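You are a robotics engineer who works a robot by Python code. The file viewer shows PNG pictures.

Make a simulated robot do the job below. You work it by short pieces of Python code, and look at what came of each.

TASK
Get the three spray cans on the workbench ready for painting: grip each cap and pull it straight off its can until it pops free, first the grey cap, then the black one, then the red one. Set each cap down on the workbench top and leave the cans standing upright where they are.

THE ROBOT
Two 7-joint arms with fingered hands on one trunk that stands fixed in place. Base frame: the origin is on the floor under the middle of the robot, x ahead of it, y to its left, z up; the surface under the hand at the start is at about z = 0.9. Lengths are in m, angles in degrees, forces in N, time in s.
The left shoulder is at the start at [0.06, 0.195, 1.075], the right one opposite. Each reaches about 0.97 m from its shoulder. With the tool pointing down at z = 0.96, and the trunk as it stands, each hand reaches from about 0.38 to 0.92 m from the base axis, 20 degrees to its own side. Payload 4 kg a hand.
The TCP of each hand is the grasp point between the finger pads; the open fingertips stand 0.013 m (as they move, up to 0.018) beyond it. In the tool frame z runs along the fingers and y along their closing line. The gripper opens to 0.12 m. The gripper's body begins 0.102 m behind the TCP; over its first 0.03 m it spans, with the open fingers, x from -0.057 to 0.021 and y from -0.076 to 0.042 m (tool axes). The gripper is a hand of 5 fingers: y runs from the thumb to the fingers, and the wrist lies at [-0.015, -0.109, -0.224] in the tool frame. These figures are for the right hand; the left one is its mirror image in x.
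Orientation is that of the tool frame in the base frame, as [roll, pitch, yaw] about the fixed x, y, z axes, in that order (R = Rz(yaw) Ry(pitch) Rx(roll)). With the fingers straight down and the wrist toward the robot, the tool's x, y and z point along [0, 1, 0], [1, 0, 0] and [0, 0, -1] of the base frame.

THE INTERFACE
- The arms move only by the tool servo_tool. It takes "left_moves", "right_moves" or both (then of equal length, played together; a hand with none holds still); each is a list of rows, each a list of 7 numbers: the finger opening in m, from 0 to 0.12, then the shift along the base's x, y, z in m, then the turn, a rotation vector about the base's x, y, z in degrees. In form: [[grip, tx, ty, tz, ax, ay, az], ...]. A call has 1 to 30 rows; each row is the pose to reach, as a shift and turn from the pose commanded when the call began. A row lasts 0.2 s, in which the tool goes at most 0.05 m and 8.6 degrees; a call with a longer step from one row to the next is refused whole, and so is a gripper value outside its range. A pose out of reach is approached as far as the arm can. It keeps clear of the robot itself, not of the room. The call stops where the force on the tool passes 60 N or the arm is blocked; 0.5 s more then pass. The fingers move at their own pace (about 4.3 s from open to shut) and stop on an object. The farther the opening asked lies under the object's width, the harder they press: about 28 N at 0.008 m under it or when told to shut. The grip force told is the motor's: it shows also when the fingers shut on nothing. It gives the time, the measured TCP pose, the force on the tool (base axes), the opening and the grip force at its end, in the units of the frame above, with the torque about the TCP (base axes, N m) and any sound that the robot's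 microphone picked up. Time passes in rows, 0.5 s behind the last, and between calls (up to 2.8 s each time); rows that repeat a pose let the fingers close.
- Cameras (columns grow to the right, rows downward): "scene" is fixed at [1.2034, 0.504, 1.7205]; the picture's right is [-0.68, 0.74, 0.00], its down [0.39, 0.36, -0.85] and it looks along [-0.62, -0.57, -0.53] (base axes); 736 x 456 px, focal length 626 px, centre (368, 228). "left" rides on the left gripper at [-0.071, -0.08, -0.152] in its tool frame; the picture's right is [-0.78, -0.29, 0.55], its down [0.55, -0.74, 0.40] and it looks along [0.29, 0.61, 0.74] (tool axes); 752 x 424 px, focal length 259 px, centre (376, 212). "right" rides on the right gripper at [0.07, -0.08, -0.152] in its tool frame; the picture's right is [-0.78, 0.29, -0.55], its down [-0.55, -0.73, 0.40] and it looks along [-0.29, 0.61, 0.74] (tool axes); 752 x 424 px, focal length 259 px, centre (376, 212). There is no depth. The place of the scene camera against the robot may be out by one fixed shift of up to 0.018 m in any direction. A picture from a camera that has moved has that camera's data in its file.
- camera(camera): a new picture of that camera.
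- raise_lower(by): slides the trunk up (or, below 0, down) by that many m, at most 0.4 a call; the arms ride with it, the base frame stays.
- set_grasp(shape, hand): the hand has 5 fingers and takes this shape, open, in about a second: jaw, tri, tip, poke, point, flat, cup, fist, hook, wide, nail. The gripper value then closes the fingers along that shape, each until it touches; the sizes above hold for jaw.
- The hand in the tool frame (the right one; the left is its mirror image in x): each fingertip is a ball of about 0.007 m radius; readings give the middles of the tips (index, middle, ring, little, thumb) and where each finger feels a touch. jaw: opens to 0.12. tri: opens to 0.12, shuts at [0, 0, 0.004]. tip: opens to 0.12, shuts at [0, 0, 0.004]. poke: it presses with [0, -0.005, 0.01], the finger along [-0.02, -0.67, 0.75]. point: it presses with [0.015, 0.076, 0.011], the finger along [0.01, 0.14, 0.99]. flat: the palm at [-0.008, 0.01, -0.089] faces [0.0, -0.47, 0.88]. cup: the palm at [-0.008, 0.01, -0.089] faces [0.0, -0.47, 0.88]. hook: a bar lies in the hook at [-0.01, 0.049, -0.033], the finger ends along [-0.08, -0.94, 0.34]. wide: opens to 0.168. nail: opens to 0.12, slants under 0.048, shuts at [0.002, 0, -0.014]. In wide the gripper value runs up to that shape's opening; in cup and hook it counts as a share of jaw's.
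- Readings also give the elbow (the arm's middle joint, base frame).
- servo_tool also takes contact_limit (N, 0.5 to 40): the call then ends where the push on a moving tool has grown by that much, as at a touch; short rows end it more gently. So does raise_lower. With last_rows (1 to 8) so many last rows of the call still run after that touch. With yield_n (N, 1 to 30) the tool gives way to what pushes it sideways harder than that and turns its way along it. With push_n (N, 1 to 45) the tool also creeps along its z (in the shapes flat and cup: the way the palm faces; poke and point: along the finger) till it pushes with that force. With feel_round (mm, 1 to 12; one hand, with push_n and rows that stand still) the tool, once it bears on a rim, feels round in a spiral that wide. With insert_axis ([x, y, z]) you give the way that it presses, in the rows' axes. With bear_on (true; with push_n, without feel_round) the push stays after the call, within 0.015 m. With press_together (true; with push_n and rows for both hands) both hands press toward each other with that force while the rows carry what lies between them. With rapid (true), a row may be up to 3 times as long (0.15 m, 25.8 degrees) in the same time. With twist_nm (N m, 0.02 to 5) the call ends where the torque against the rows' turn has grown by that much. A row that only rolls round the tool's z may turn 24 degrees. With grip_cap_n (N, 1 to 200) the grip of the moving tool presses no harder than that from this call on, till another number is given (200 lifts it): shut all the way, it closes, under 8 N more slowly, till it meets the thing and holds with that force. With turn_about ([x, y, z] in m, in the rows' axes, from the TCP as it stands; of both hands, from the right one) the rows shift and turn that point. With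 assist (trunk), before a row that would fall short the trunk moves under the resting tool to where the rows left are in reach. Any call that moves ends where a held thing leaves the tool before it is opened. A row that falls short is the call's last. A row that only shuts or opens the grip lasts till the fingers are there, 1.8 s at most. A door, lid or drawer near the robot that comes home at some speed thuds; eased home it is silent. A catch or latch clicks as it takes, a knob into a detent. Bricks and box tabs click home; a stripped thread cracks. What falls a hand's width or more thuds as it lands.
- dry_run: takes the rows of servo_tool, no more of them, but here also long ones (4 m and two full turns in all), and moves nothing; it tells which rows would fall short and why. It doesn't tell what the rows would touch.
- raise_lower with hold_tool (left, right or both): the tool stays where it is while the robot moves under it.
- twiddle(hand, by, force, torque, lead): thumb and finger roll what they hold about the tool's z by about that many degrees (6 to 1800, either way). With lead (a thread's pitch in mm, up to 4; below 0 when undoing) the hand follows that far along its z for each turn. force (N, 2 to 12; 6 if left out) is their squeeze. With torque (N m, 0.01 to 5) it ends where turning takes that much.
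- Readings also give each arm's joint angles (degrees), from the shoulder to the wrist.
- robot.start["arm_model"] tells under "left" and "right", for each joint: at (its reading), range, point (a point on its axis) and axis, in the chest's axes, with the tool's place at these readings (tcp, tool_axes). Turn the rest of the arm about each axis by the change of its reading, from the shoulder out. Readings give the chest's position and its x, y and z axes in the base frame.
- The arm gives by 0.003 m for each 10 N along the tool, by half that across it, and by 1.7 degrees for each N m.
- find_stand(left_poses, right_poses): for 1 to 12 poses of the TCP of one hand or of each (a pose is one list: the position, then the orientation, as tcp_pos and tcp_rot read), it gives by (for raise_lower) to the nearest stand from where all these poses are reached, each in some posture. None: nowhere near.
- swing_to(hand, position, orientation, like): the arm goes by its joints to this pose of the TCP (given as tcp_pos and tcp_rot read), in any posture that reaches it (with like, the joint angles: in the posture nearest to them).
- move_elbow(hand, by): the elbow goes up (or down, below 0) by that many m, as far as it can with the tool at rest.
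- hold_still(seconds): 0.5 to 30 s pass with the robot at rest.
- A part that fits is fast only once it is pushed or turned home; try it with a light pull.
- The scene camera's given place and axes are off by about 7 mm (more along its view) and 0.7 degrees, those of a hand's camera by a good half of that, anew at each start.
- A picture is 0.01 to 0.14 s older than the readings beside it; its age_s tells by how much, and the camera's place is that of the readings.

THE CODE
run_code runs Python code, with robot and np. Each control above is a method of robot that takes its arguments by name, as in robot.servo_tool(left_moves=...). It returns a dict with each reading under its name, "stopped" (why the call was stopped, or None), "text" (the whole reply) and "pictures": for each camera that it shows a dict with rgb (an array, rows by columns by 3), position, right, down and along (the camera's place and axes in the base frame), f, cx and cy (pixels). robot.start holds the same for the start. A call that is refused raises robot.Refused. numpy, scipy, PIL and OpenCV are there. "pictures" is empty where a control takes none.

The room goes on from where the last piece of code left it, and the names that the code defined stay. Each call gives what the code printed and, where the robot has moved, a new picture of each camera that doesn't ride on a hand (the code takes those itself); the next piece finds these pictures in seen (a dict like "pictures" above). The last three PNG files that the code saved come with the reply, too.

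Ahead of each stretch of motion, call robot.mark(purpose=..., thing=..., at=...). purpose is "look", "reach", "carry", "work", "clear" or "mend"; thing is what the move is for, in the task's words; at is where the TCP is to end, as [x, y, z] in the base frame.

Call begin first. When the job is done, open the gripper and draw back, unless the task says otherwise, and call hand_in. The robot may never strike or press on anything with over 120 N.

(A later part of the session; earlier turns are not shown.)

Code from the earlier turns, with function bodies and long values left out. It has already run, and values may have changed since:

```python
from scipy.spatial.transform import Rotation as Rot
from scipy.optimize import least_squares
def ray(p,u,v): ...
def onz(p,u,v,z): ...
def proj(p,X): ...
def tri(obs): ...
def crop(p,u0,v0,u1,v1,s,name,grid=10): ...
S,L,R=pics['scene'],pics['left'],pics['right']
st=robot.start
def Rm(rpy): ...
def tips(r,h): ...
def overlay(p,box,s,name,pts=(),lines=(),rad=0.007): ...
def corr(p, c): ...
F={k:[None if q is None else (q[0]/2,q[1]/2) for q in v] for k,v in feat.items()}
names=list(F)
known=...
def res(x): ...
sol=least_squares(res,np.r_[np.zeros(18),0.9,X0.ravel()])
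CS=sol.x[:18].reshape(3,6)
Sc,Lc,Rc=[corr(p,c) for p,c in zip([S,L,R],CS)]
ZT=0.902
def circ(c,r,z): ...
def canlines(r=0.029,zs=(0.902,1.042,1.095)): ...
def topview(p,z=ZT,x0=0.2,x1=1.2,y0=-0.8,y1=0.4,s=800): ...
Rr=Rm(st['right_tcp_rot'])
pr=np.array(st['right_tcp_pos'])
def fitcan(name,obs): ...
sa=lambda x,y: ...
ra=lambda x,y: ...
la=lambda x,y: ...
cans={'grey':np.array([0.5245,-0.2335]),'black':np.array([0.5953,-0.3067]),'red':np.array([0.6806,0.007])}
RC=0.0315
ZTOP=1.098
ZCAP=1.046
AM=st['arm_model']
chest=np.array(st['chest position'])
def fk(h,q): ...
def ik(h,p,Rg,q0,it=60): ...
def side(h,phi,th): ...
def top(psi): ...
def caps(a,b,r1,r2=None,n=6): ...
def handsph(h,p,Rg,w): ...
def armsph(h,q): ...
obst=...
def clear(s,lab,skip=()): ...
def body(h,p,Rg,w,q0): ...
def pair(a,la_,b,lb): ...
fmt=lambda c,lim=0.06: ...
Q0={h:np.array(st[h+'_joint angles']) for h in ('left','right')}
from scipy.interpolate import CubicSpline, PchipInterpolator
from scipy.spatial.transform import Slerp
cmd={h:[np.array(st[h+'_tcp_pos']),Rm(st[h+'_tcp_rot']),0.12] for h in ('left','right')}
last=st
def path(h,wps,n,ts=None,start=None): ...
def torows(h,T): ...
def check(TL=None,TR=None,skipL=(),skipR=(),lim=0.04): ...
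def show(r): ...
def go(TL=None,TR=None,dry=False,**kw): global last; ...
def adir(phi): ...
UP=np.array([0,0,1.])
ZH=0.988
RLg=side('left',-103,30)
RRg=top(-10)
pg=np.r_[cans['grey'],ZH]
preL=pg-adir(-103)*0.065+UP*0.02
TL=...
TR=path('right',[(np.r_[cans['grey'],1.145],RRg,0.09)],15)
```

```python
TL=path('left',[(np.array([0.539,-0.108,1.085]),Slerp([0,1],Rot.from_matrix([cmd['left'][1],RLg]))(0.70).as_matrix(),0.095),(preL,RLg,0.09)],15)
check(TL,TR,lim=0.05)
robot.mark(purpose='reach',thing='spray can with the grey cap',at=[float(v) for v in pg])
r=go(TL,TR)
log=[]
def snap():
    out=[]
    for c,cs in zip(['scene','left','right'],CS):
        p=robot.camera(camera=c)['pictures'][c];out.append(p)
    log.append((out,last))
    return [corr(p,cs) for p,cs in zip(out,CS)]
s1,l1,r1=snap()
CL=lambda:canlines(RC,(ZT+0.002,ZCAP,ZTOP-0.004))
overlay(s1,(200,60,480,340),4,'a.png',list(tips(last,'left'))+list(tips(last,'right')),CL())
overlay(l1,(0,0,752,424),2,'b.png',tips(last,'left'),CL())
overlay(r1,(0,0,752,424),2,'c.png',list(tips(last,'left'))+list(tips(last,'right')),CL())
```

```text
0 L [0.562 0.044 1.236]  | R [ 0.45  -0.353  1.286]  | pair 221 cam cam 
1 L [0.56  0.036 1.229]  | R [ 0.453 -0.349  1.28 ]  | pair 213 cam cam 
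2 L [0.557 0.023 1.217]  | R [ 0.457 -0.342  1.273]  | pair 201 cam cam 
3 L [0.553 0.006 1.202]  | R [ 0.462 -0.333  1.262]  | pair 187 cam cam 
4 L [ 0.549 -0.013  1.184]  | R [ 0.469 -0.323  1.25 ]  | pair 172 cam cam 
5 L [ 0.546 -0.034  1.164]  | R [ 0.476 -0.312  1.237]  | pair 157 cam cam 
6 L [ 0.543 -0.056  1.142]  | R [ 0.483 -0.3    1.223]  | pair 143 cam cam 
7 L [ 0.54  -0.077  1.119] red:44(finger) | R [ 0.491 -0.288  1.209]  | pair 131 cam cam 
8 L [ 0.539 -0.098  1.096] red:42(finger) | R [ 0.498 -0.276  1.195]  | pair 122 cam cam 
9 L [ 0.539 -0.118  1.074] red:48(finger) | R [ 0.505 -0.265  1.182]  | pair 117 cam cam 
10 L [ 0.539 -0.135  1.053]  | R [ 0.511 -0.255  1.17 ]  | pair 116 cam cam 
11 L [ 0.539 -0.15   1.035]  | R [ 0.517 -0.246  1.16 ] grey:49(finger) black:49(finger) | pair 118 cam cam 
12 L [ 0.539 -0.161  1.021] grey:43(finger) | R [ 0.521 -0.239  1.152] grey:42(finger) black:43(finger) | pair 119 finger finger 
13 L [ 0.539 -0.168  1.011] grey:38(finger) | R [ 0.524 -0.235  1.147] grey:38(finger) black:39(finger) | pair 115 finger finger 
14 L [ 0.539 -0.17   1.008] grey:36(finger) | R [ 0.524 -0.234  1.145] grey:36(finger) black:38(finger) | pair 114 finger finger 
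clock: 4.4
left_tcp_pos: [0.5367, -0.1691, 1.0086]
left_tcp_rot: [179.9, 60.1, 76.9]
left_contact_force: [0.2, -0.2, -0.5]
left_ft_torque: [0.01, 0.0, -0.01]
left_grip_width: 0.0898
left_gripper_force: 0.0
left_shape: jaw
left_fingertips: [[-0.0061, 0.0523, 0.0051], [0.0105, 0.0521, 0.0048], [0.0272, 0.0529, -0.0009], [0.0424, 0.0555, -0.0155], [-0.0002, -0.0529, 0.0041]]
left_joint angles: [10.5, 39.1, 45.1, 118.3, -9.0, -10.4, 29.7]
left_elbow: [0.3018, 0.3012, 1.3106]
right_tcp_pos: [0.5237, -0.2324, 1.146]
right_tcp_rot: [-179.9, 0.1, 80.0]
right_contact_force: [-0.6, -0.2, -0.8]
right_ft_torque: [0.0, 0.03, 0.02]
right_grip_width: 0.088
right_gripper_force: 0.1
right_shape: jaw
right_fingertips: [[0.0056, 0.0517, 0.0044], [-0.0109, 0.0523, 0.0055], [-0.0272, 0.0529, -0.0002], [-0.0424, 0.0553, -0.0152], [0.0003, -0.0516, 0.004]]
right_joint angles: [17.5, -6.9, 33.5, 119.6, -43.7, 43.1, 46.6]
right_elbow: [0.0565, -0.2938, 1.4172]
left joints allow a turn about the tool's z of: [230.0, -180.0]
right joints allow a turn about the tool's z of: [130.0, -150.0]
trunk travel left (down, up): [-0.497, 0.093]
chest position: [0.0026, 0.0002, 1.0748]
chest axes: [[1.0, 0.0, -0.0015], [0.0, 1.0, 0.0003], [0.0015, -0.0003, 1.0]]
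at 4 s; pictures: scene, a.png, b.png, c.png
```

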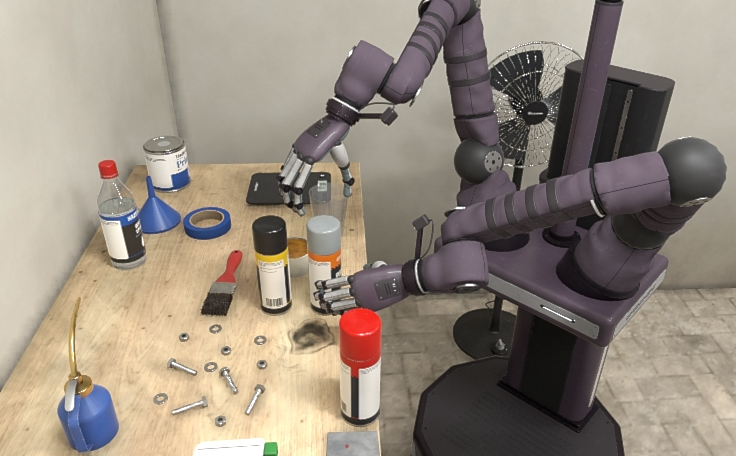

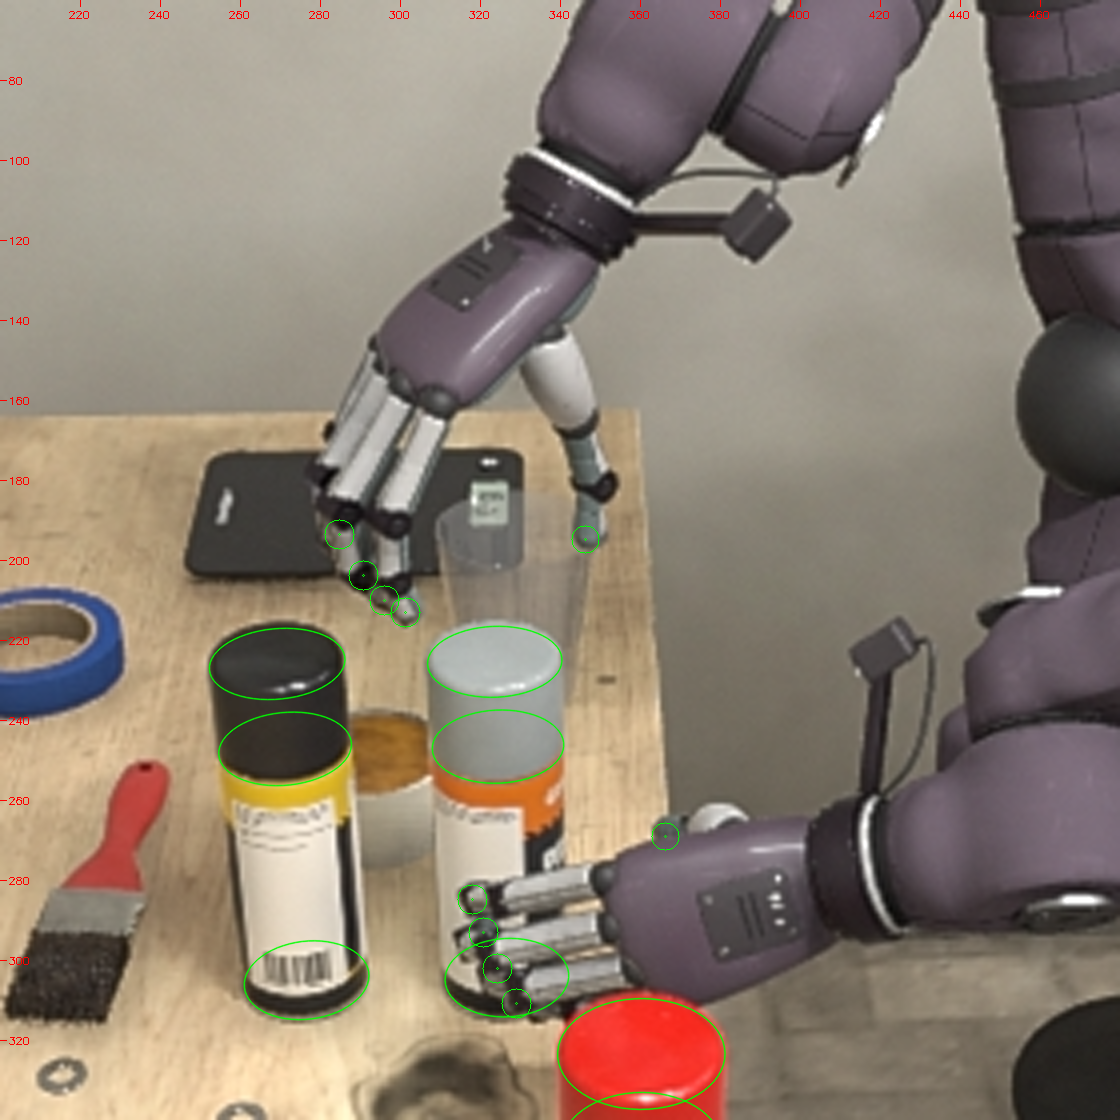

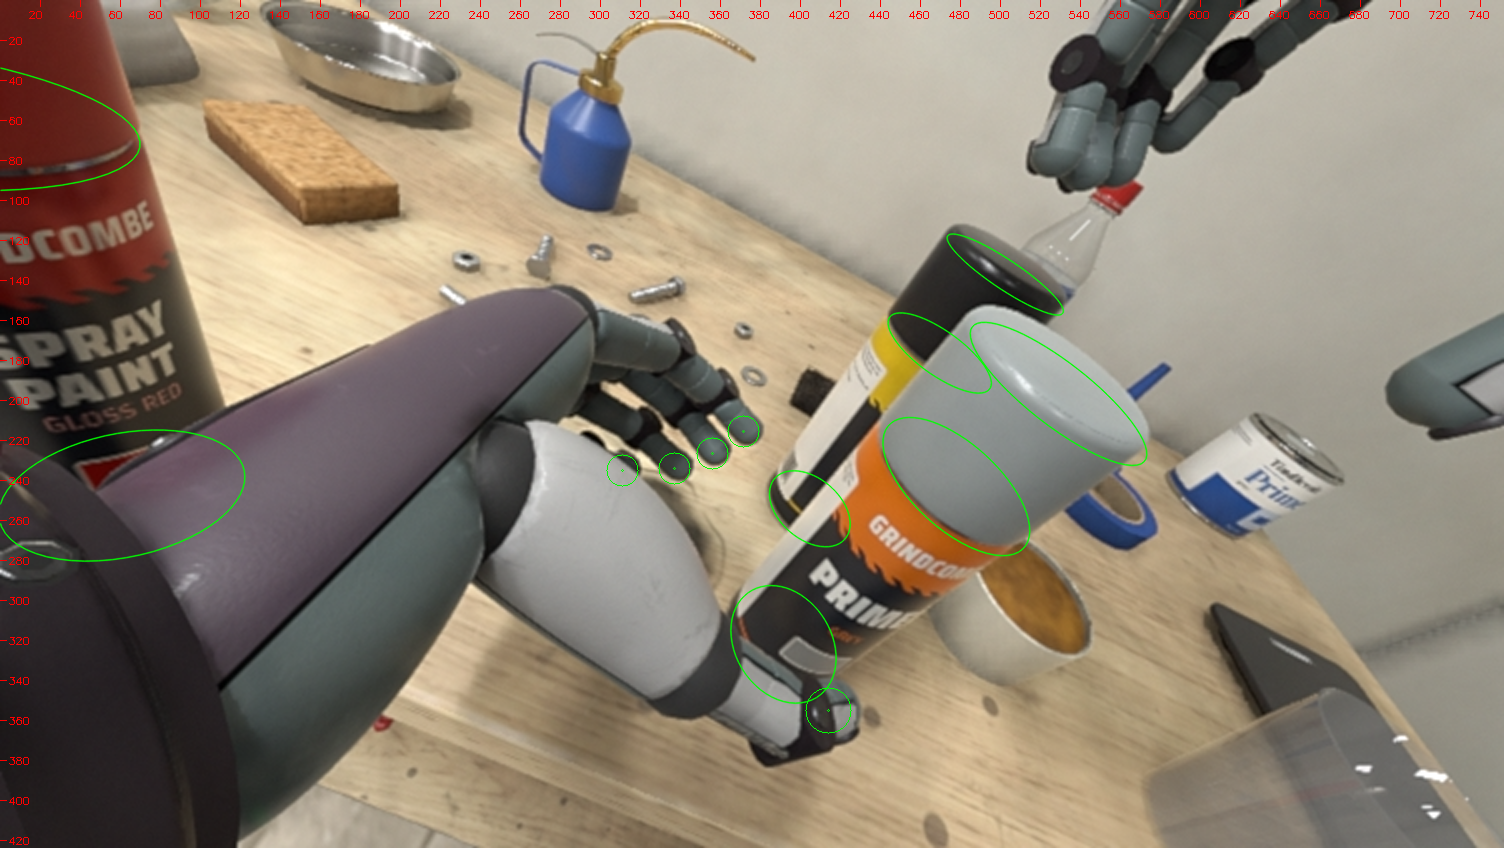

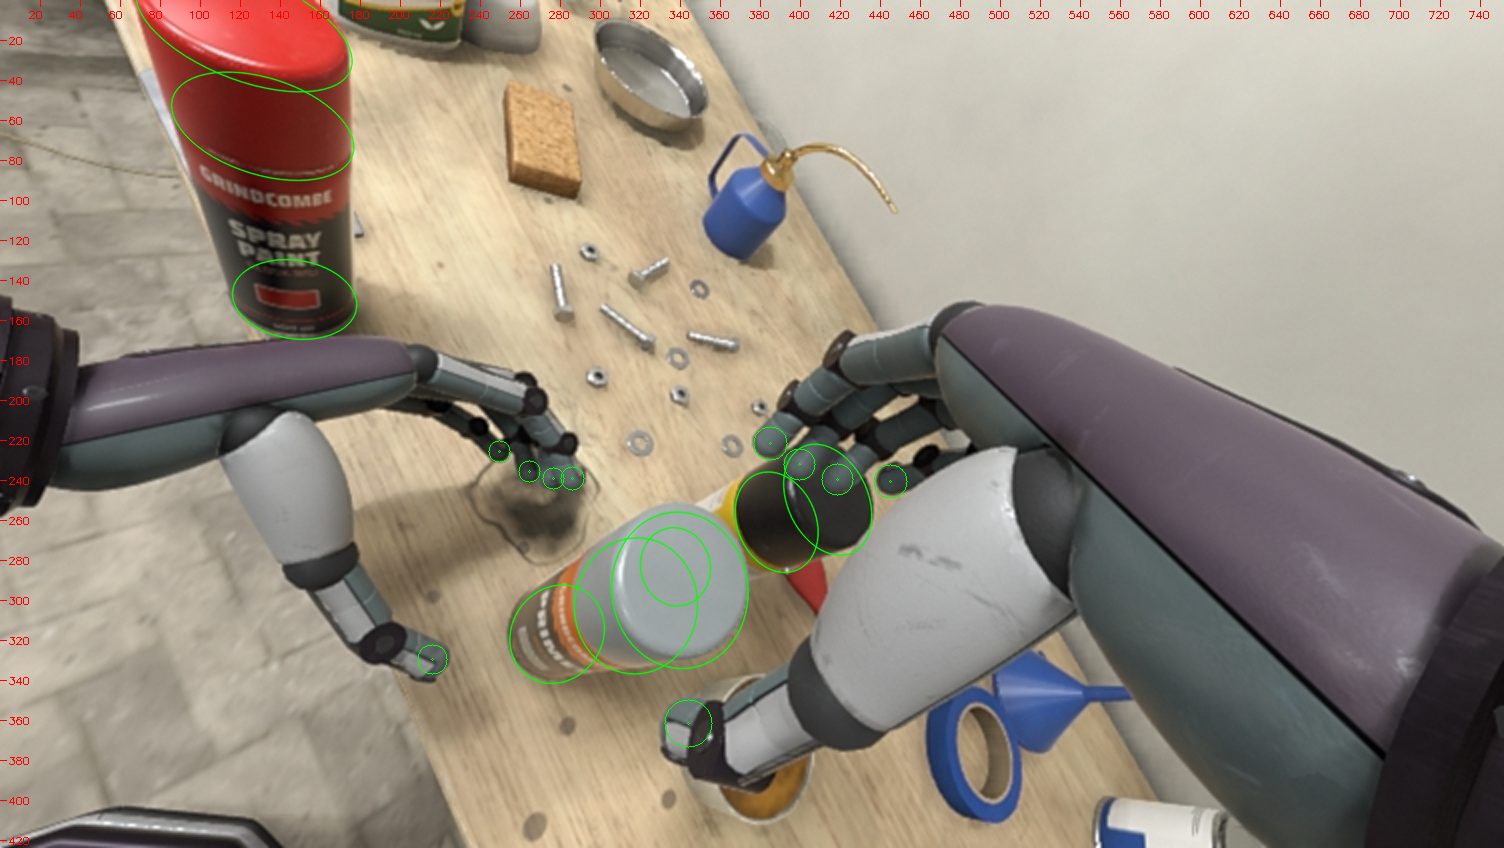

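```python
from scipy.ndimage import map_coordinates, gaussian_filter1d
views=[(0,S),(1,L),(2,R),(1,log[0][0][1]),(2,log[0][0][2])]
FO=[(i,k,q) for k in names for i,q in enumerate(F[k]) if q and k[1]!='t']
for k,q in dict(n4=(466,261),w4=(599,252),n3=(743,330),w2=(753,376),k2=(935,830)).items():FO.append((3,k,(q[0]/2,q[1]/2)))
for k,q in dict(n4=(589,252),w4=(699,289),w3=(678,358),n1=(597,377),n2=(680,395),n3=(759,407),w1=(640,443),w2=(732,446),k3=(432,595),k2=(535,825)).items():FO.append((4,k,(q[0]/2,q[1]/2)))
def silpt(p,c,r,z,sgn):
    d=c-p['position'][:2];D=np.linalg.norm(d);d=d/D;n=np.array([-d[1],d[0]])*sgn
    return np.r_[c+r*(n*np.sqrt(1-(r/D)**2)-d*r/D),z]
def edge(p,c,z0,z1,sgn,rng=4):
    a,b=proj(p,[silpt(p,c,RC,z0,sgn),silpt(p,c,RC,z1,sgn)])
    H,W=p['rgb'].shape[:2]
    if min(a.min(),b.min())<5 or max(a[0],b[0])>W-5 or max(a[1],b[1])>H-5:return None
    t=(b-a)/np.linalg.norm(b-a);n=np.array([-t[1],t[0]]);off=np.arange(-rng,rng+.01,.1)
    P=a+np.linspace(0,1,15)[:,None,None]*(b-a)+off[None,:,None]*n
    prof=np.stack([map_coordinates(p['rgb'][...,k].astype(float),[P[...,1]-.5,P[...,0]-.5],order=1).mean(0) for k in range(3)],1)
    g=np.linalg.norm(gaussian_filter1d(prof,5,axis=0,order=1),axis=1);i=g.argmax()
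    return (a+b)/2+off[i]*n,off[i],g[i]*10
SO=[]
for vi,(ci,p) in enumerate(views):
    pc=corr(p,CS[ci])
    for k,c in cans.items():
        for sgn in (1,-1):
            e=edge(pc,c,1.055,1.088,sgn)
            if e: 
                print(vi,k,sgn,e[0].round(1),'%.1f %.0f'%e[1:])
                if e[2]>15 and abs(e[1])<3.5 and (vi,k,sgn) not in [(3,'black',-1),(4,'black',1),(4,'black',-1),(1,'black',-1)]:SO.append((vi,k,e[0]))
nm=[k for k in names if k[1]!='t'];cn=list(cans)
tl1,tr1=tips(log[0][1],'left'),tips(log[0][1],'right')
known2=known+[(3,tl1[0],(372,215.5),.7),(3,tl1[1],(356,226.5),.7),(3,tr1[0],(526,78.5),1.5),(4,tr1[0],(385,221),.7),(4,tr1[2],(419,239.5),.7),(0,tr1[0],(301.3,213),1)]
def res2(x):
    cs=x[:18].reshape(3,6);z=x[18];C=x[19:25].reshape(3,2);rr=x[25];X=dict(zip(nm,x[26:].reshape(-1,3)))
    P=[corr(p,cs[ci]) for ci,p in views];r=[]
    for vi,k,q in SO:
        o,d=ray(P[vi],*q);n=np.array([-d[1],d[0]]);n/=np.linalg.norm(n);c=C[cn.index(k)]
        dist=(np.r_[c,1.07]-o)@P[vi]['along']
        r.append((abs((c-o[:2])@n)-rr)/np.hypot(0.0003,0.3*dist/P[vi]['f']))
    for vi,k,q in FO:r+=list((proj(P[vi],X[k])[0]-q)/0.5)
    for k in nm:
        if k[0] in 'wkc': r.append((X[k][2]-z-(0.002 if k[0]!='k' else 0))/0.001)
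    for i,Xk,q,s in known2: r+=list((proj(P[i],Xk)[0]-q)/s)
    r+=list(cs[0,:3]/0.01)+list(cs[0,3:]/0.5)
    for i in (1,2): r+=list(cs[i,:3]/0.003)+list(cs[i,3:]/0.3)
    return np.array(r)
x0=np.r_[CS.ravel(),ZT,np.array(list(cans.values())).ravel(),RC,sol.x[19:19+3*len(nm)]]
s2=least_squares(res2,x0,loss='soft_l1',x_scale='jac')
print(s2.x[:18].reshape(3,6),s2.x[18:26],s2.cost);print(np.round(s2.fun,1))
```

```text
0 grey 1 [307.  236.1] -0.3 54
0 grey -1 [343.3 234.7] 2.7 15
0 black 1 [253.2 237.5] -0.1 86
0 black -1 [286.8 234.4] -0.1 115
0 red 1 [339.4 334.9] -0.2 78
0 red -1 [380.5 334.7] -0.4 37
1 red 1 [427.1 227.1] 0.1 51
1 red -1 [461.5 198.3] -0.5 83
2 grey 1 [206.4 216.7] 1.0 24
2 grey -1 [256.3 230.5] 0.4 83
2 black 1 [287.4 200.5] 0.5 93
2 black -1 [318.  224.8] -0.8 24
2 red 1 [115.5  42.7] 1.2 36
2 red -1 [173.1  56. ] 0.7 91
3 grey 1 [463.  185.2] -3.2 9
3 grey -1 [539.4 250.5] -2.9 3
3 black 1 [458.4 136.5] -1.5 69
3 black -1 [512.  173.8] -1.7 8
4 grey 1 [310.7 264.1] -3.4 11
4 grey -1 [332.1 332.2] -3.0 16
4 black 1 [387.6 229.1] -1.7 35
4 black -1 [410.3 278.4] -2.6 53
4 red 1 [75.8 29.9] -1.6 76
4 red -1 [175.2  51.1] -1.0 66
[[-0.0043  0.0003 -0.0032 -0.3396  0.2576 -0.3369]
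 [ 0.0016 -0.0002 -0.      0.0081 -0.4628 -0.0682]
 [-0.0033 -0.0027  0.0033  0.5863  0.052   0.1238]] [ 0.902   0.5268 -0.2329  0.5975 -0.306   0.6829  0.0088  0.0314] 29.985004631344598
[ 0.2  9.2  0.3  0.2  0.1 -0.1 -0.4  0.  -0.1  0.5 -0.8 -1.8 -0.7  0.8 -0.3 -0.3  3.2 -0.5  0.8  0.1 -0.1 -0.3  0.1 -0.5  0.7  0.2  0.  -0.5  0.2
 -0.1  0.1 -0.2  0.  -0.8 -0.3 -0.1 -0.1  0.4 -0.8 -0.4 -0.4 -0.1 -0.1  0.6 -0.2 -0.7  0.1  0.3  0.5  0.   0.1 -0.5  0.5  0.2 -0.2 -0.2  0.2 -0.2
 -0.1 -0.1  0.2 -0.1 -0.3  0.  -0.7  0.   0.1  0.2 -0.7  0.  -0.3 -0.1  0.2 -1.4 -0.1  0.5 -0.2  0.9 -0.1  0.3  0.  -1.3  0.1  0.1  0.1 -0.  -0.8
  0.1 -0.   0.  -0.3  0.  -0.2 -0.2 -0.4  0.1  0.9  0.3  1.   0.4  0.   0.2  0.4  0.3 -0.1 -0.1  0.7  0.6  0.3  0.2  0.1  0.1  0.4  0.5  0.2  2.3
 -0.3 -0.3 -0.3  0.1  0.2  0.1  1.5 -0.2  0.4 -0.2  0.5 -0.3  0.8 -0.2 -0.3  0.  -0.8 -1.  -0.7 -0.2  0.1 -0.6  0.  -0.1 -0.1 -0.8  0.  -0.   0.1
 -0.1  0.1  0.4  1.   0.  -0.5 -0.  -0.1  0.5 -0.4 -0.3  0.5 -0.5 -0.4  0.  -0.3 -0.7  0.5 -0.7  0.5 -0.1 -0.   0.  -1.5 -0.2 -1.1 -0.9  1.1  2.
  0.2  0.4]
at 4 s; pictures: none, as the robot has not moved
```

```python
CS=s2.x[:18].reshape(3,6)
cans=dict(zip(cn,s2.x[19:25].reshape(3,2)))
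for k in cn: obst[k]=(*cans[k],RC,1.102)
s1,l1,r1=[corr(p,cs) for p,cs in zip(log[0][0],CS)]
Sc,Lc,Rc=[corr(p,c) for p,c in zip([S,L,R],CS)]
ZCAP=1.048;ZTOP=1.101
overlay(l1,(350,100,600,360),4,'b.png',tips(last,'left'),CL())
overlay(r1,(230,200,460,380),5,'c.png',list(tips(last,'left'))+list(tips(last,'right')),CL())
print(cmd['left'][0]-last['left_tcp_pos'],cmd['right'][0]-last['right_tcp_pos'])
```

```text
[ 0.0024 -0.0011 -0.0006] [ 0.0008 -0.0011 -0.001 ]
at 4 s; pictures: b.png, c.png
```

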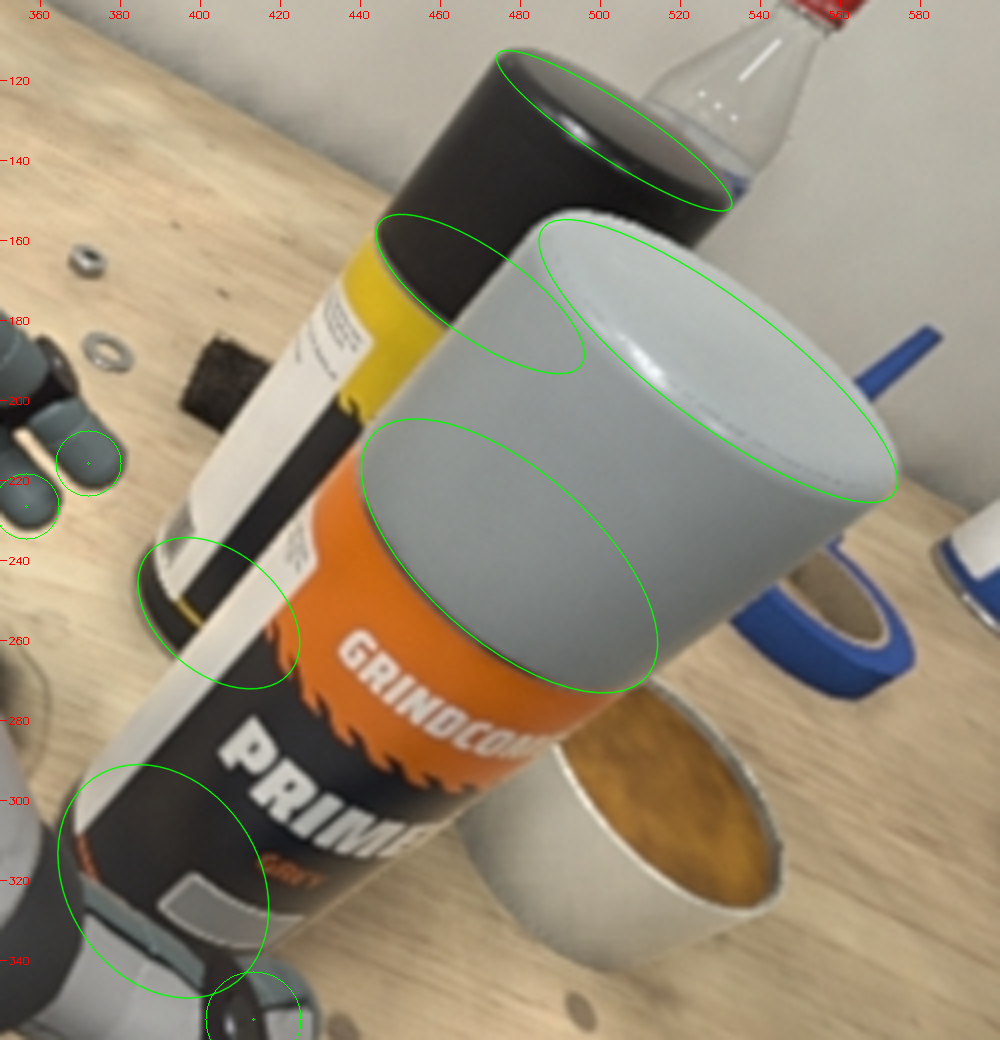

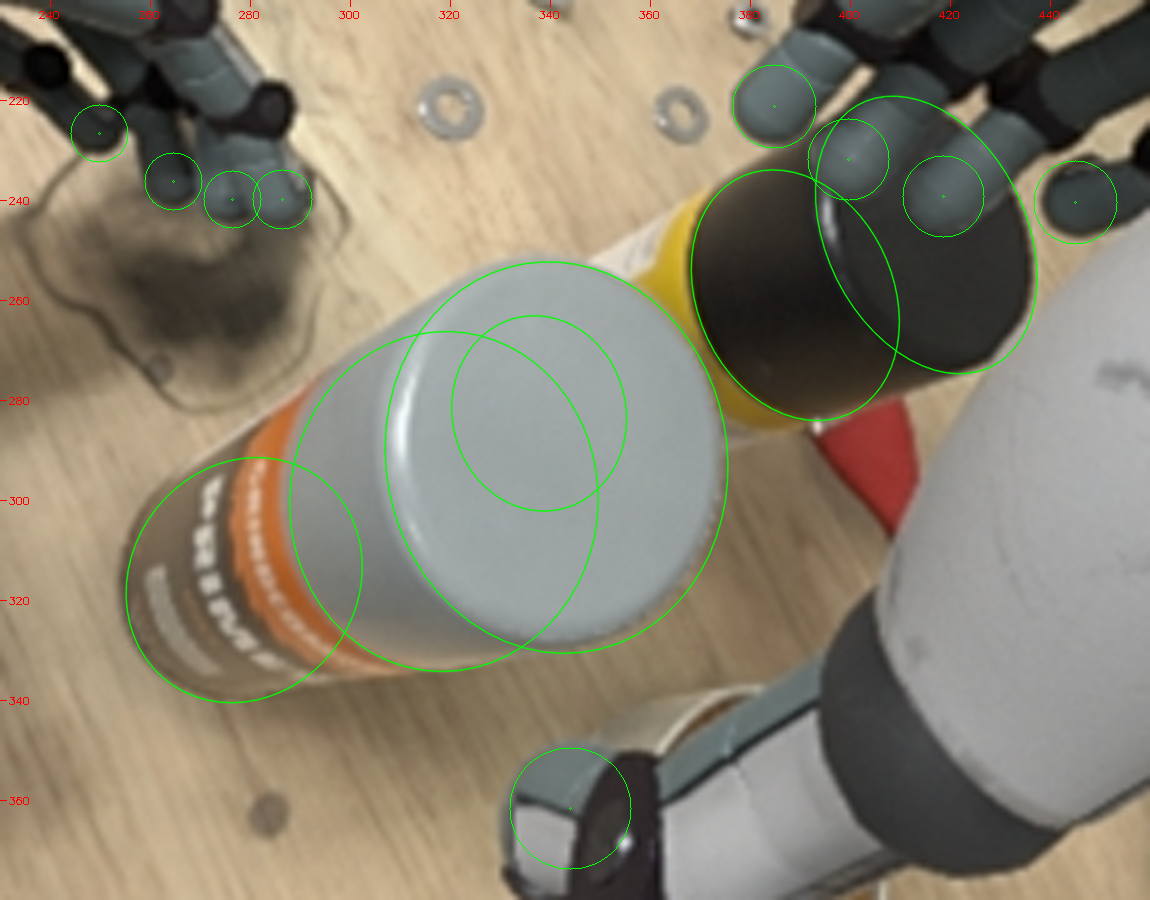

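```python
cans['grey']=np.array([0.5264,-0.2326])
def rebase():
    for h in ('left','right'): cmd[h][0]=np.array(last[h+'_tcp_pos'])
rebase()
ZG=1.080
def capgrasp(c,Rg): return np.r_[c,ZG]+Rg[:,0]*0.003
pg=np.r_[cans['grey'],ZH]
for psi in (10,15,20,25):
    a,la_,_,_=body('left',pg,RLg,0.085,last['left_joint angles']);b,lb,q,e=body('right',capgrasp(cans['grey'],top(psi)),top(psi),0.085,last['right_joint angles'])
    print(psi,fmt(clear(b,lb)),pair(a,la_,b,lb),q.round(),e)
RRg=top(20);pc=capgrasp(cans['grey'],RRg)
TL=path('left',[(pg,RLg,0.085)],8)
TR=path('right',[(pc+UP*0.028,top(14),0.085),(pc,RRg,0.085)],8,ts=[0.62,1])
check(TL,TR);go(TL,TR,dry=True)
```

```text
10 grey:4(thumb) black:5(finger) (np.float64(0.026788167185430707), 'finger', 'finger') [ 17.  -4.  27. 124. -32.  28.  18.] 0.00017145839555199276
15 grey:4(thumb) black:9(finger) (np.float64(0.024790585323187085), 'finger', 'finger') [ 16.  -3.  25. 122. -24.  29.   6.] 5.360843773044042e-06
20 grey:4(thumb) black:14(finger) (np.float64(0.02329128411423024), 'finger', 'finger') [ 14.  -2.  23. 119. -17.  30.  -5.] 4.748463863427586e-06
25 grey:4(thumb) black:19(finger) (np.float64(0.02114876586644861), 'finger', 'finger') [ 14.  -2.  21. 117. -11.  33. -16.] 0.00010927708587679881
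0 L [ 0.536 -0.172  1.008] grey:31(finger) | R [ 0.524 -0.232  1.144] grey:30(finger) black:34(finger) | pair 110 finger finger 
1 L [ 0.535 -0.179  1.005] grey:26(finger) | R [ 0.524 -0.231  1.137] grey:24(finger) black:29(finger) | pair 99 finger finger 
2 L [ 0.533 -0.189  1.002] grey:19(finger) | R [ 0.525 -0.231  1.128] grey:17(finger) black:24(finger) | pair 84 finger finger 
3 L [ 0.532 -0.201  0.998] grey:13(finger) | R [ 0.525 -0.23   1.116] grey:11(finger) black:22(finger) | pair 67 finger finger 
4 L [ 0.53  -0.213  0.995] grey:10(finger) black:36(finger) | R [ 0.525 -0.23   1.104] grey:10(thumb) black:15(finger) | pair 51 finger finger 
5 L [ 0.528 -0.223  0.991] grey:9(finger) black:27(finger) | R [ 0.525 -0.23   1.092] grey:7(thumb) black:12(finger) | pair 37 finger finger 
6 L [ 0.527 -0.23   0.989] grey:9(thumb) black:21(finger) | R [ 0.525 -0.23   1.083] grey:5(thumb) black:14(finger) | pair 27 finger finger 
7 L [ 0.526 -0.233  0.988] grey:8(thumb) black:18(finger) | R [ 0.525 -0.23   1.08 ] grey:4(thumb) black:14(finger) | pair 23 finger finger 
every row is in reach
left fingertips at the last pose, as now bent (base frame): [[0.576, -0.252, 0.991], [0.579, -0.244, 0.976], [0.582, -0.232, 0.965], [0.589, -0.212, 0.959], [0.475, -0.224, 0.986]]
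right fingertips at the last pose, as now bent (base frame): [[0.572, -0.206, 1.075], [0.578, -0.222, 1.075], [0.584, -0.237, 1.08], [0.591, -0.251, 1.095], [0.476, -0.248, 1.076]]
at 4 s; pictures: scene
```

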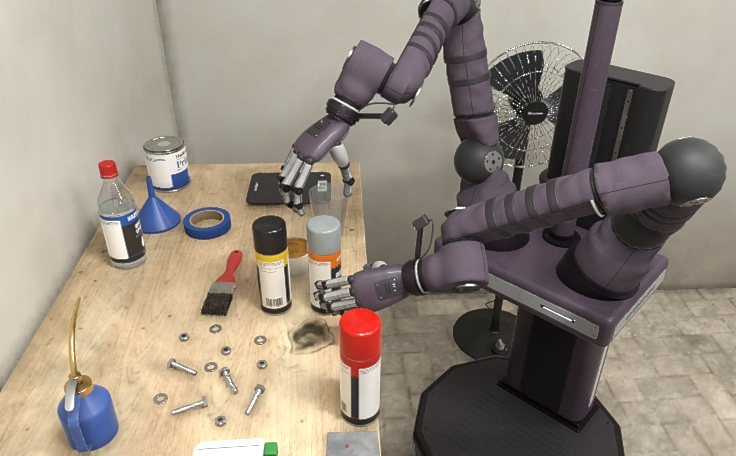

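```python
TL=TL+[[pg,RLg,0.05]]*2;TR=TR+[TR[-1]]*2
r=go(TL,TR)
def view(box=(200,130,440,370)):
    global s1,l1,r1
    s1,l1,r1=snap()
    T=list(tips(last,'left'))+list(tips(last,'right'))
    overlay(s1,box,4,'a.png',[],CL())
    overlay(l1,(250,0,752,424),2,'b.png',T,CL())
    overlay(r1,(130,100,560,424),3,'c.png',T,CL())
view()
```

```text
clock: 7.7
left_tcp_pos: [0.5265, -0.2339, 0.9882]
left_tcp_rot: [179.7, 60.1, 76.6]
left_contact_force: [-1.2, -0.6, 0.6]
left_mean force: [-0.86, -0.26, 0.12]
left_ft_torque: [0.04, -0.07, -0.01]
left_grip_width: 0.0583
left_gripper_force: 27.5
left_shape: jaw
left_fingertips: [[-0.0068, 0.0366, 0.0044], [0.0106, 0.0378, 0.0044], [0.0277, 0.0355, 0.0], [0.0426, 0.0338, -0.0149], [-0.0011, -0.0358, 0.0033]]
left_touch: [[-0.005, 0.033, 0.0039], [0.011, 0.0333, 0.0042], [0.0266, 0.032, 0.0005], -, [-0.0012, -0.032, 0.0044]]
left_joint angles: [-3.5, 43.8, 36.5, 114.0, -2.7, -15.7, 27.5]
left_elbow: [0.3221, 0.2364, 1.3068]
right_tcp_pos: [0.5244, -0.2317, 1.0806]
right_tcp_rot: [179.8, -0.3, 110.0]
right_contact_force: [0.0, 0.5, -0.7]
right_mean force: [-0.23, 0.14, -0.13]
right_ft_torque: [0.01, -0.02, 0.02]
right_grip_width: 0.0848
right_gripper_force: 0.0
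right_shape: jaw
right_fingertips: [[0.0064, 0.0497, 0.0057], [-0.0106, 0.05, 0.0046], [-0.0274, 0.0513, 0.0006], [-0.0435, 0.0523, -0.0148], [-0.0004, -0.0498, 0.004]]
right_joint angles: [13.9, -3.1, 22.3, 119.6, -16.0, 30.5, -6.1]
right_elbow: [0.0768, -0.3057, 1.4126]
left joints allow a turn about the tool's z of: [50.0, -170.0]
right joints allow a turn about the tool's z of: [0.0, -180.0]
trunk travel left (down, up): [-0.497, 0.093]
chest position: [0.0026, -0.0002, 1.0748]
chest axes: [[1.0, 0.0, -0.0016], [0.0, 1.0, 0.0007], [0.0016, -0.0007, 1.0]]
at 8 s; pictures: scene, a.png, b.png, c.png
```

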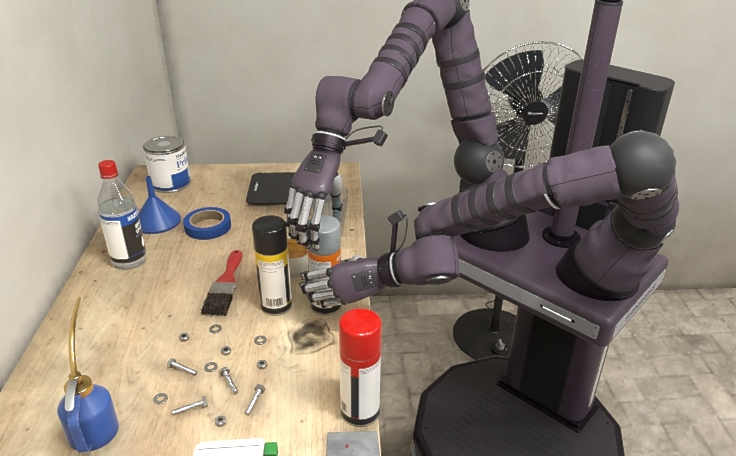

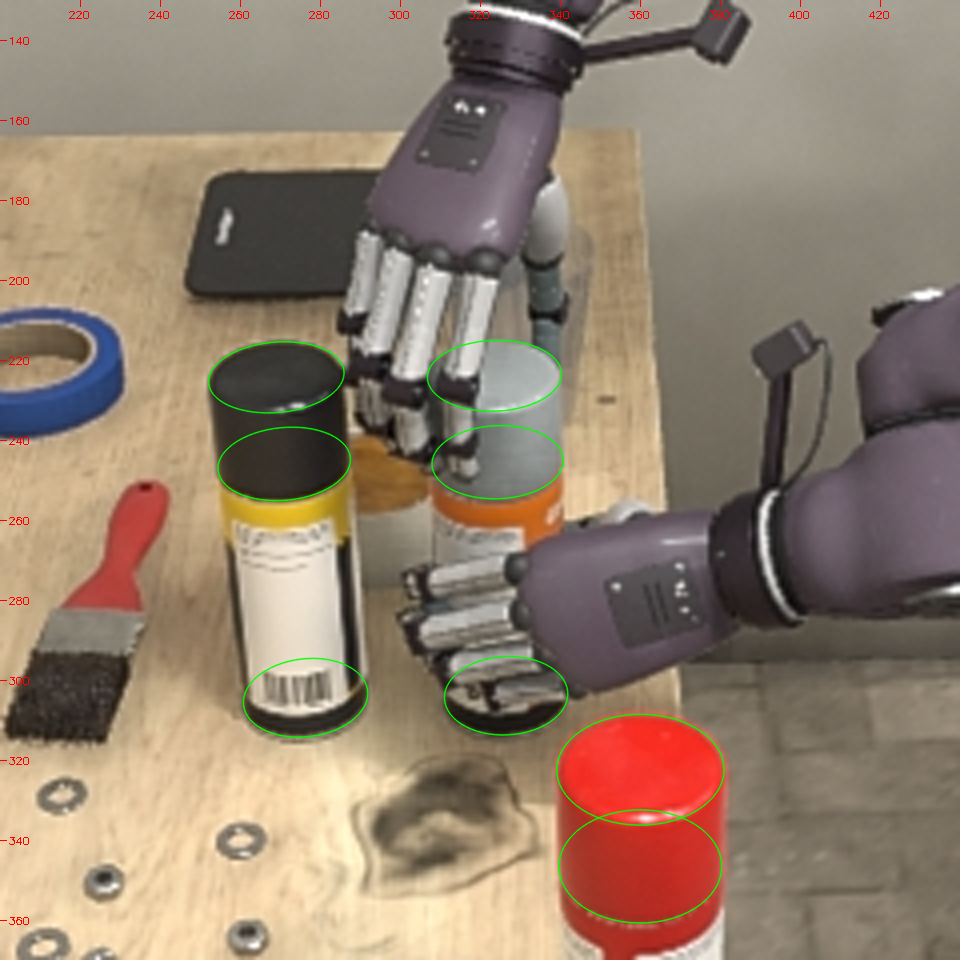

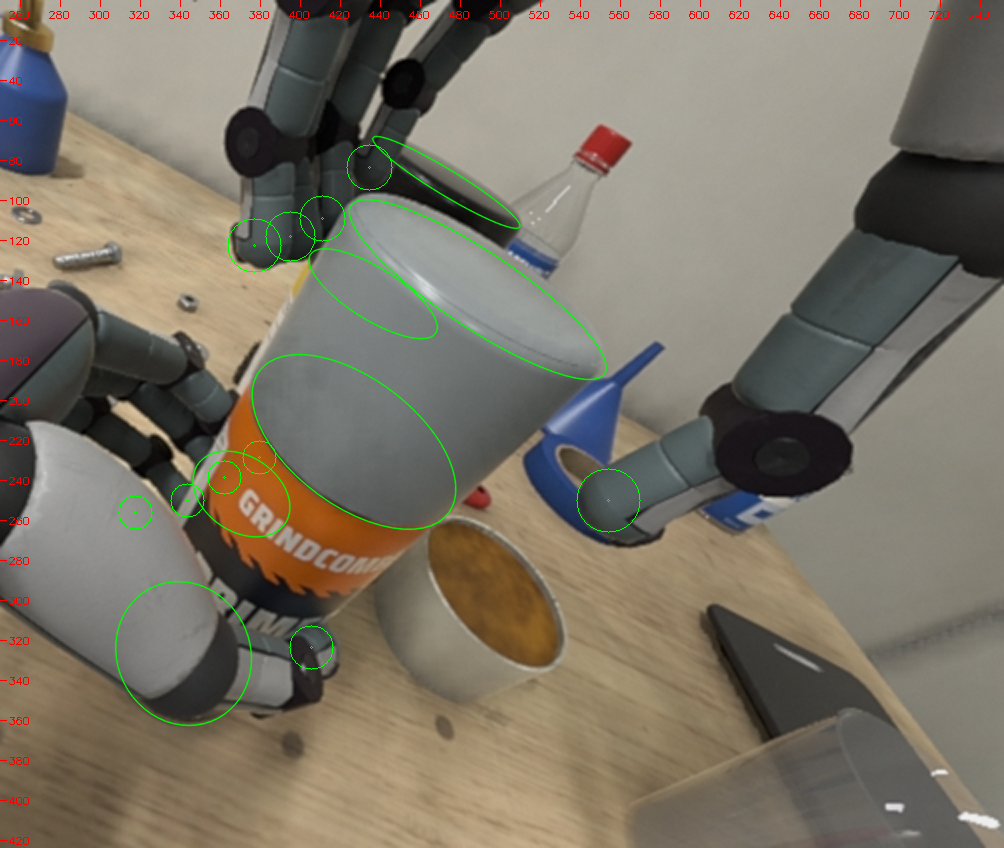

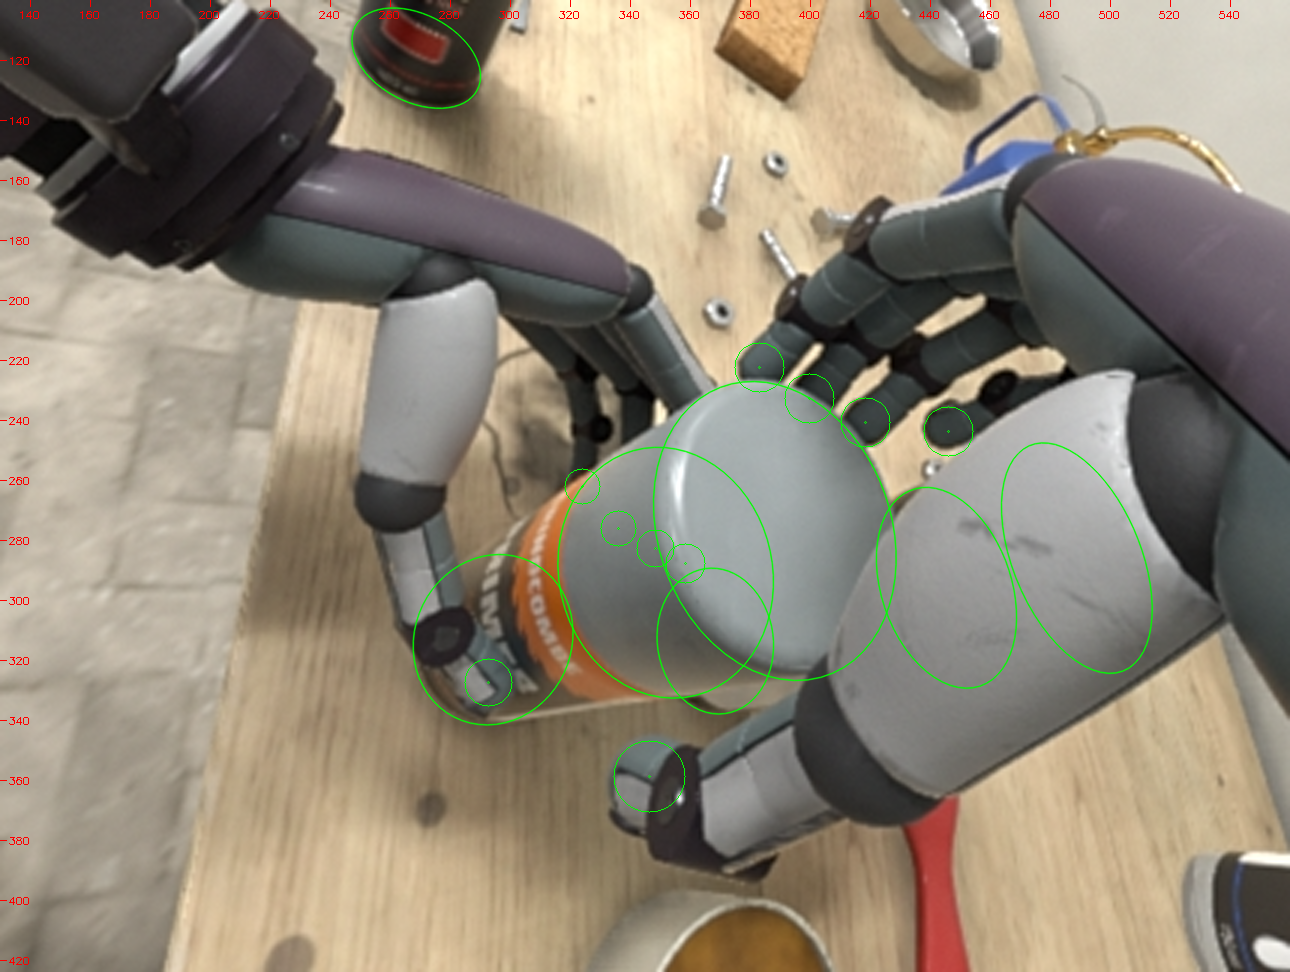

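```python
rebase()
pc=capgrasp(cans['grey'],RRg)+np.array([-0.0003,0,-0.001])
robot.mark(purpose='reach',thing='grey cap',at=[float(v) for v in pc])
r=go(None,[[pc,RRg,0.08],[pc,RRg,0.05],[pc,RRg,0.05]])
```

```text
clock: 9.3
left_tcp_pos: [0.5268, -0.2337, 0.9883]
left_tcp_rot: [179.7, 60.1, 76.6]
left_contact_force: [-0.3, -0.6, 1.1]
left_mean force: [0.36, -0.29, 0.79]
left_ft_torque: [0.0, -0.05, -0.09]
left_grip_width: 0.0565
left_gripper_force: 23.6
left_shape: jaw
left_fingertips: [[-0.0068, 0.0366, 0.0044], [0.0117, 0.0372, 0.0046], [0.0283, 0.0349, -0.0004], [0.0426, 0.0338, -0.0149], [-0.0006, -0.037, 0.0043]]
left_touch: [[-0.0049, 0.0329, 0.0037], [0.0113, 0.0332, 0.0052], [0.0264, 0.0306, 0.001], -, [-0.001, -0.0328, 0.004]]
left_joint angles: [-3.4, 43.9, 36.6, 113.9, -2.8, -15.5, 27.6]
left_elbow: [0.3252, 0.2382, 1.3059]
right_tcp_pos: [0.5266, -0.2281, 1.0779]
right_tcp_rot: [179.9, -0.3, 110.1]
right_contact_force: [-2.1, 0.2, 0.5]
right_mean force: [-1.59, -0.14, 0.21]
right_ft_torque: [0.03, 0.08, 0.09]
right_grip_width: 0.0573
right_gripper_force: 28.1
right_shape: jaw
right_fingertips: [[0.0065, 0.0368, 0.0043], [-0.0115, 0.037, 0.0036], [-0.0281, 0.0323, -0.0003], [-0.0425, 0.0341, -0.0146], [0.0001, -0.035, 0.0042]]
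right_touch: [[0.0052, 0.0333, 0.0057], [-0.0107, 0.0337, 0.0046], [-0.0239, 0.0283, 0.0001], -, [0.0002, -0.03, 0.0044]]
right_joint angles: [13.8, -2.8, 22.5, 119.7, -16.5, 30.3, -5.5]
right_elbow: [0.0794, -0.3074, 1.4094]
right joints allow a turn about the tool's z of: [0.0, -180.0]
trunk travel left (down, up): [-0.497, 0.093]
chest position: [0.0026, -0.0001, 1.0748]
chest axes: [[1.0, 0.0, -0.0015], [0.0, 1.0, 0.0007], [0.0015, -0.0007, 1.0]]
at 9 s; pictures: scene
```

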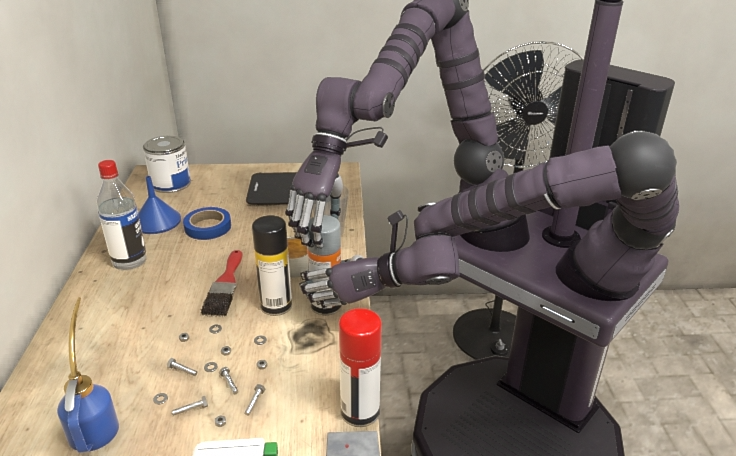

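```python
def pull(dz,press=0.002):
    pl,Rl,wl=cmd['left'];pr_,Rr_,wr=cmd['right']
    TL=[[pl-UP*press*min(1,(i+1)/3),Rl,wl] for i in range(len(dz))]
    TR=[[pr_+UP*d,Rr_,wr] for d in dz]
    return go(TL,TR)
robot.mark(purpose='work',thing='grey cap',at=[float(v) for v in pc+UP*0.07])
r=pull([0.002,0.005,0.008,0.011,0.014,0.018,0.022])
view()
```

```text
clock: 11.1
left_tcp_pos: [0.5269, -0.2344, 0.9879]
left_tcp_rot: [179.6, 60.1, 76.6]
left_contact_force: [-0.7, -0.5, 4.0]
left_ft_torque: [0.02, -0.04, -0.02]
left_grip_width: 0.0565
left_gripper_force: 22.9
left_shape: jaw
left_fingertips: [[-0.0068, 0.0366, 0.0044], [0.0117, 0.0372, 0.0046], [0.0269, 0.0367, 0.0003], [0.0426, 0.0338, -0.0149], [0.0005, -0.0371, 0.0037]]
left_touch: [[-0.0055, 0.0332, 0.0033], [0.0108, 0.0333, 0.0056], [0.026, 0.0304, 0.0011], -, [0.0002, -0.032, 0.0043]]
left_joint angles: [-3.6, 44.0, 36.4, 113.9, -2.7, -15.8, 27.5]
left_elbow: [0.3246, 0.2372, 1.3085]
right_tcp_pos: [0.5262, -0.2284, 1.1005]
right_tcp_rot: [179.8, -0.3, 110.0]
right_contact_force: [-0.1, 0.1, 0.3]
right_ft_torque: [0.0, -0.02, 0.01]
right_grip_width: 0.0557
right_gripper_force: 21.4
right_shape: jaw
right_fingertips: [[0.0056, 0.0357, 0.005], [-0.0105, 0.0376, 0.0054], [-0.0281, 0.0323, -0.0003], [-0.0425, 0.0341, -0.0146], [0.0001, -0.035, 0.0042]]
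right_touch: [[0.0046, 0.032, 0.0051], [-0.0097, 0.0343, 0.0045], [-0.0255, 0.028, 0.0004], -, [0.0003, -0.0299, 0.0037]]
right_joint angles: [13.1, -3.7, 22.8, 117.1, -15.5, 33.6, -5.8]
right_elbow: [0.078, -0.3062, 1.4104]
left joints allow a turn about the tool's z of: [50.0, -170.0]
right joints allow a turn about the tool's z of: [160.0, -140.0]
trunk travel left (down, up): [-0.497, 0.093]
chest position: [0.0024, 0.0, 1.0748]
chest axes: [[1.0, 0.0, -0.0014], [0.0, 1.0, 0.0006], [0.0014, -0.0006, 1.0]]
heard: pop
at 11 s; pictures: scene, a.png, b.png, c.png
```

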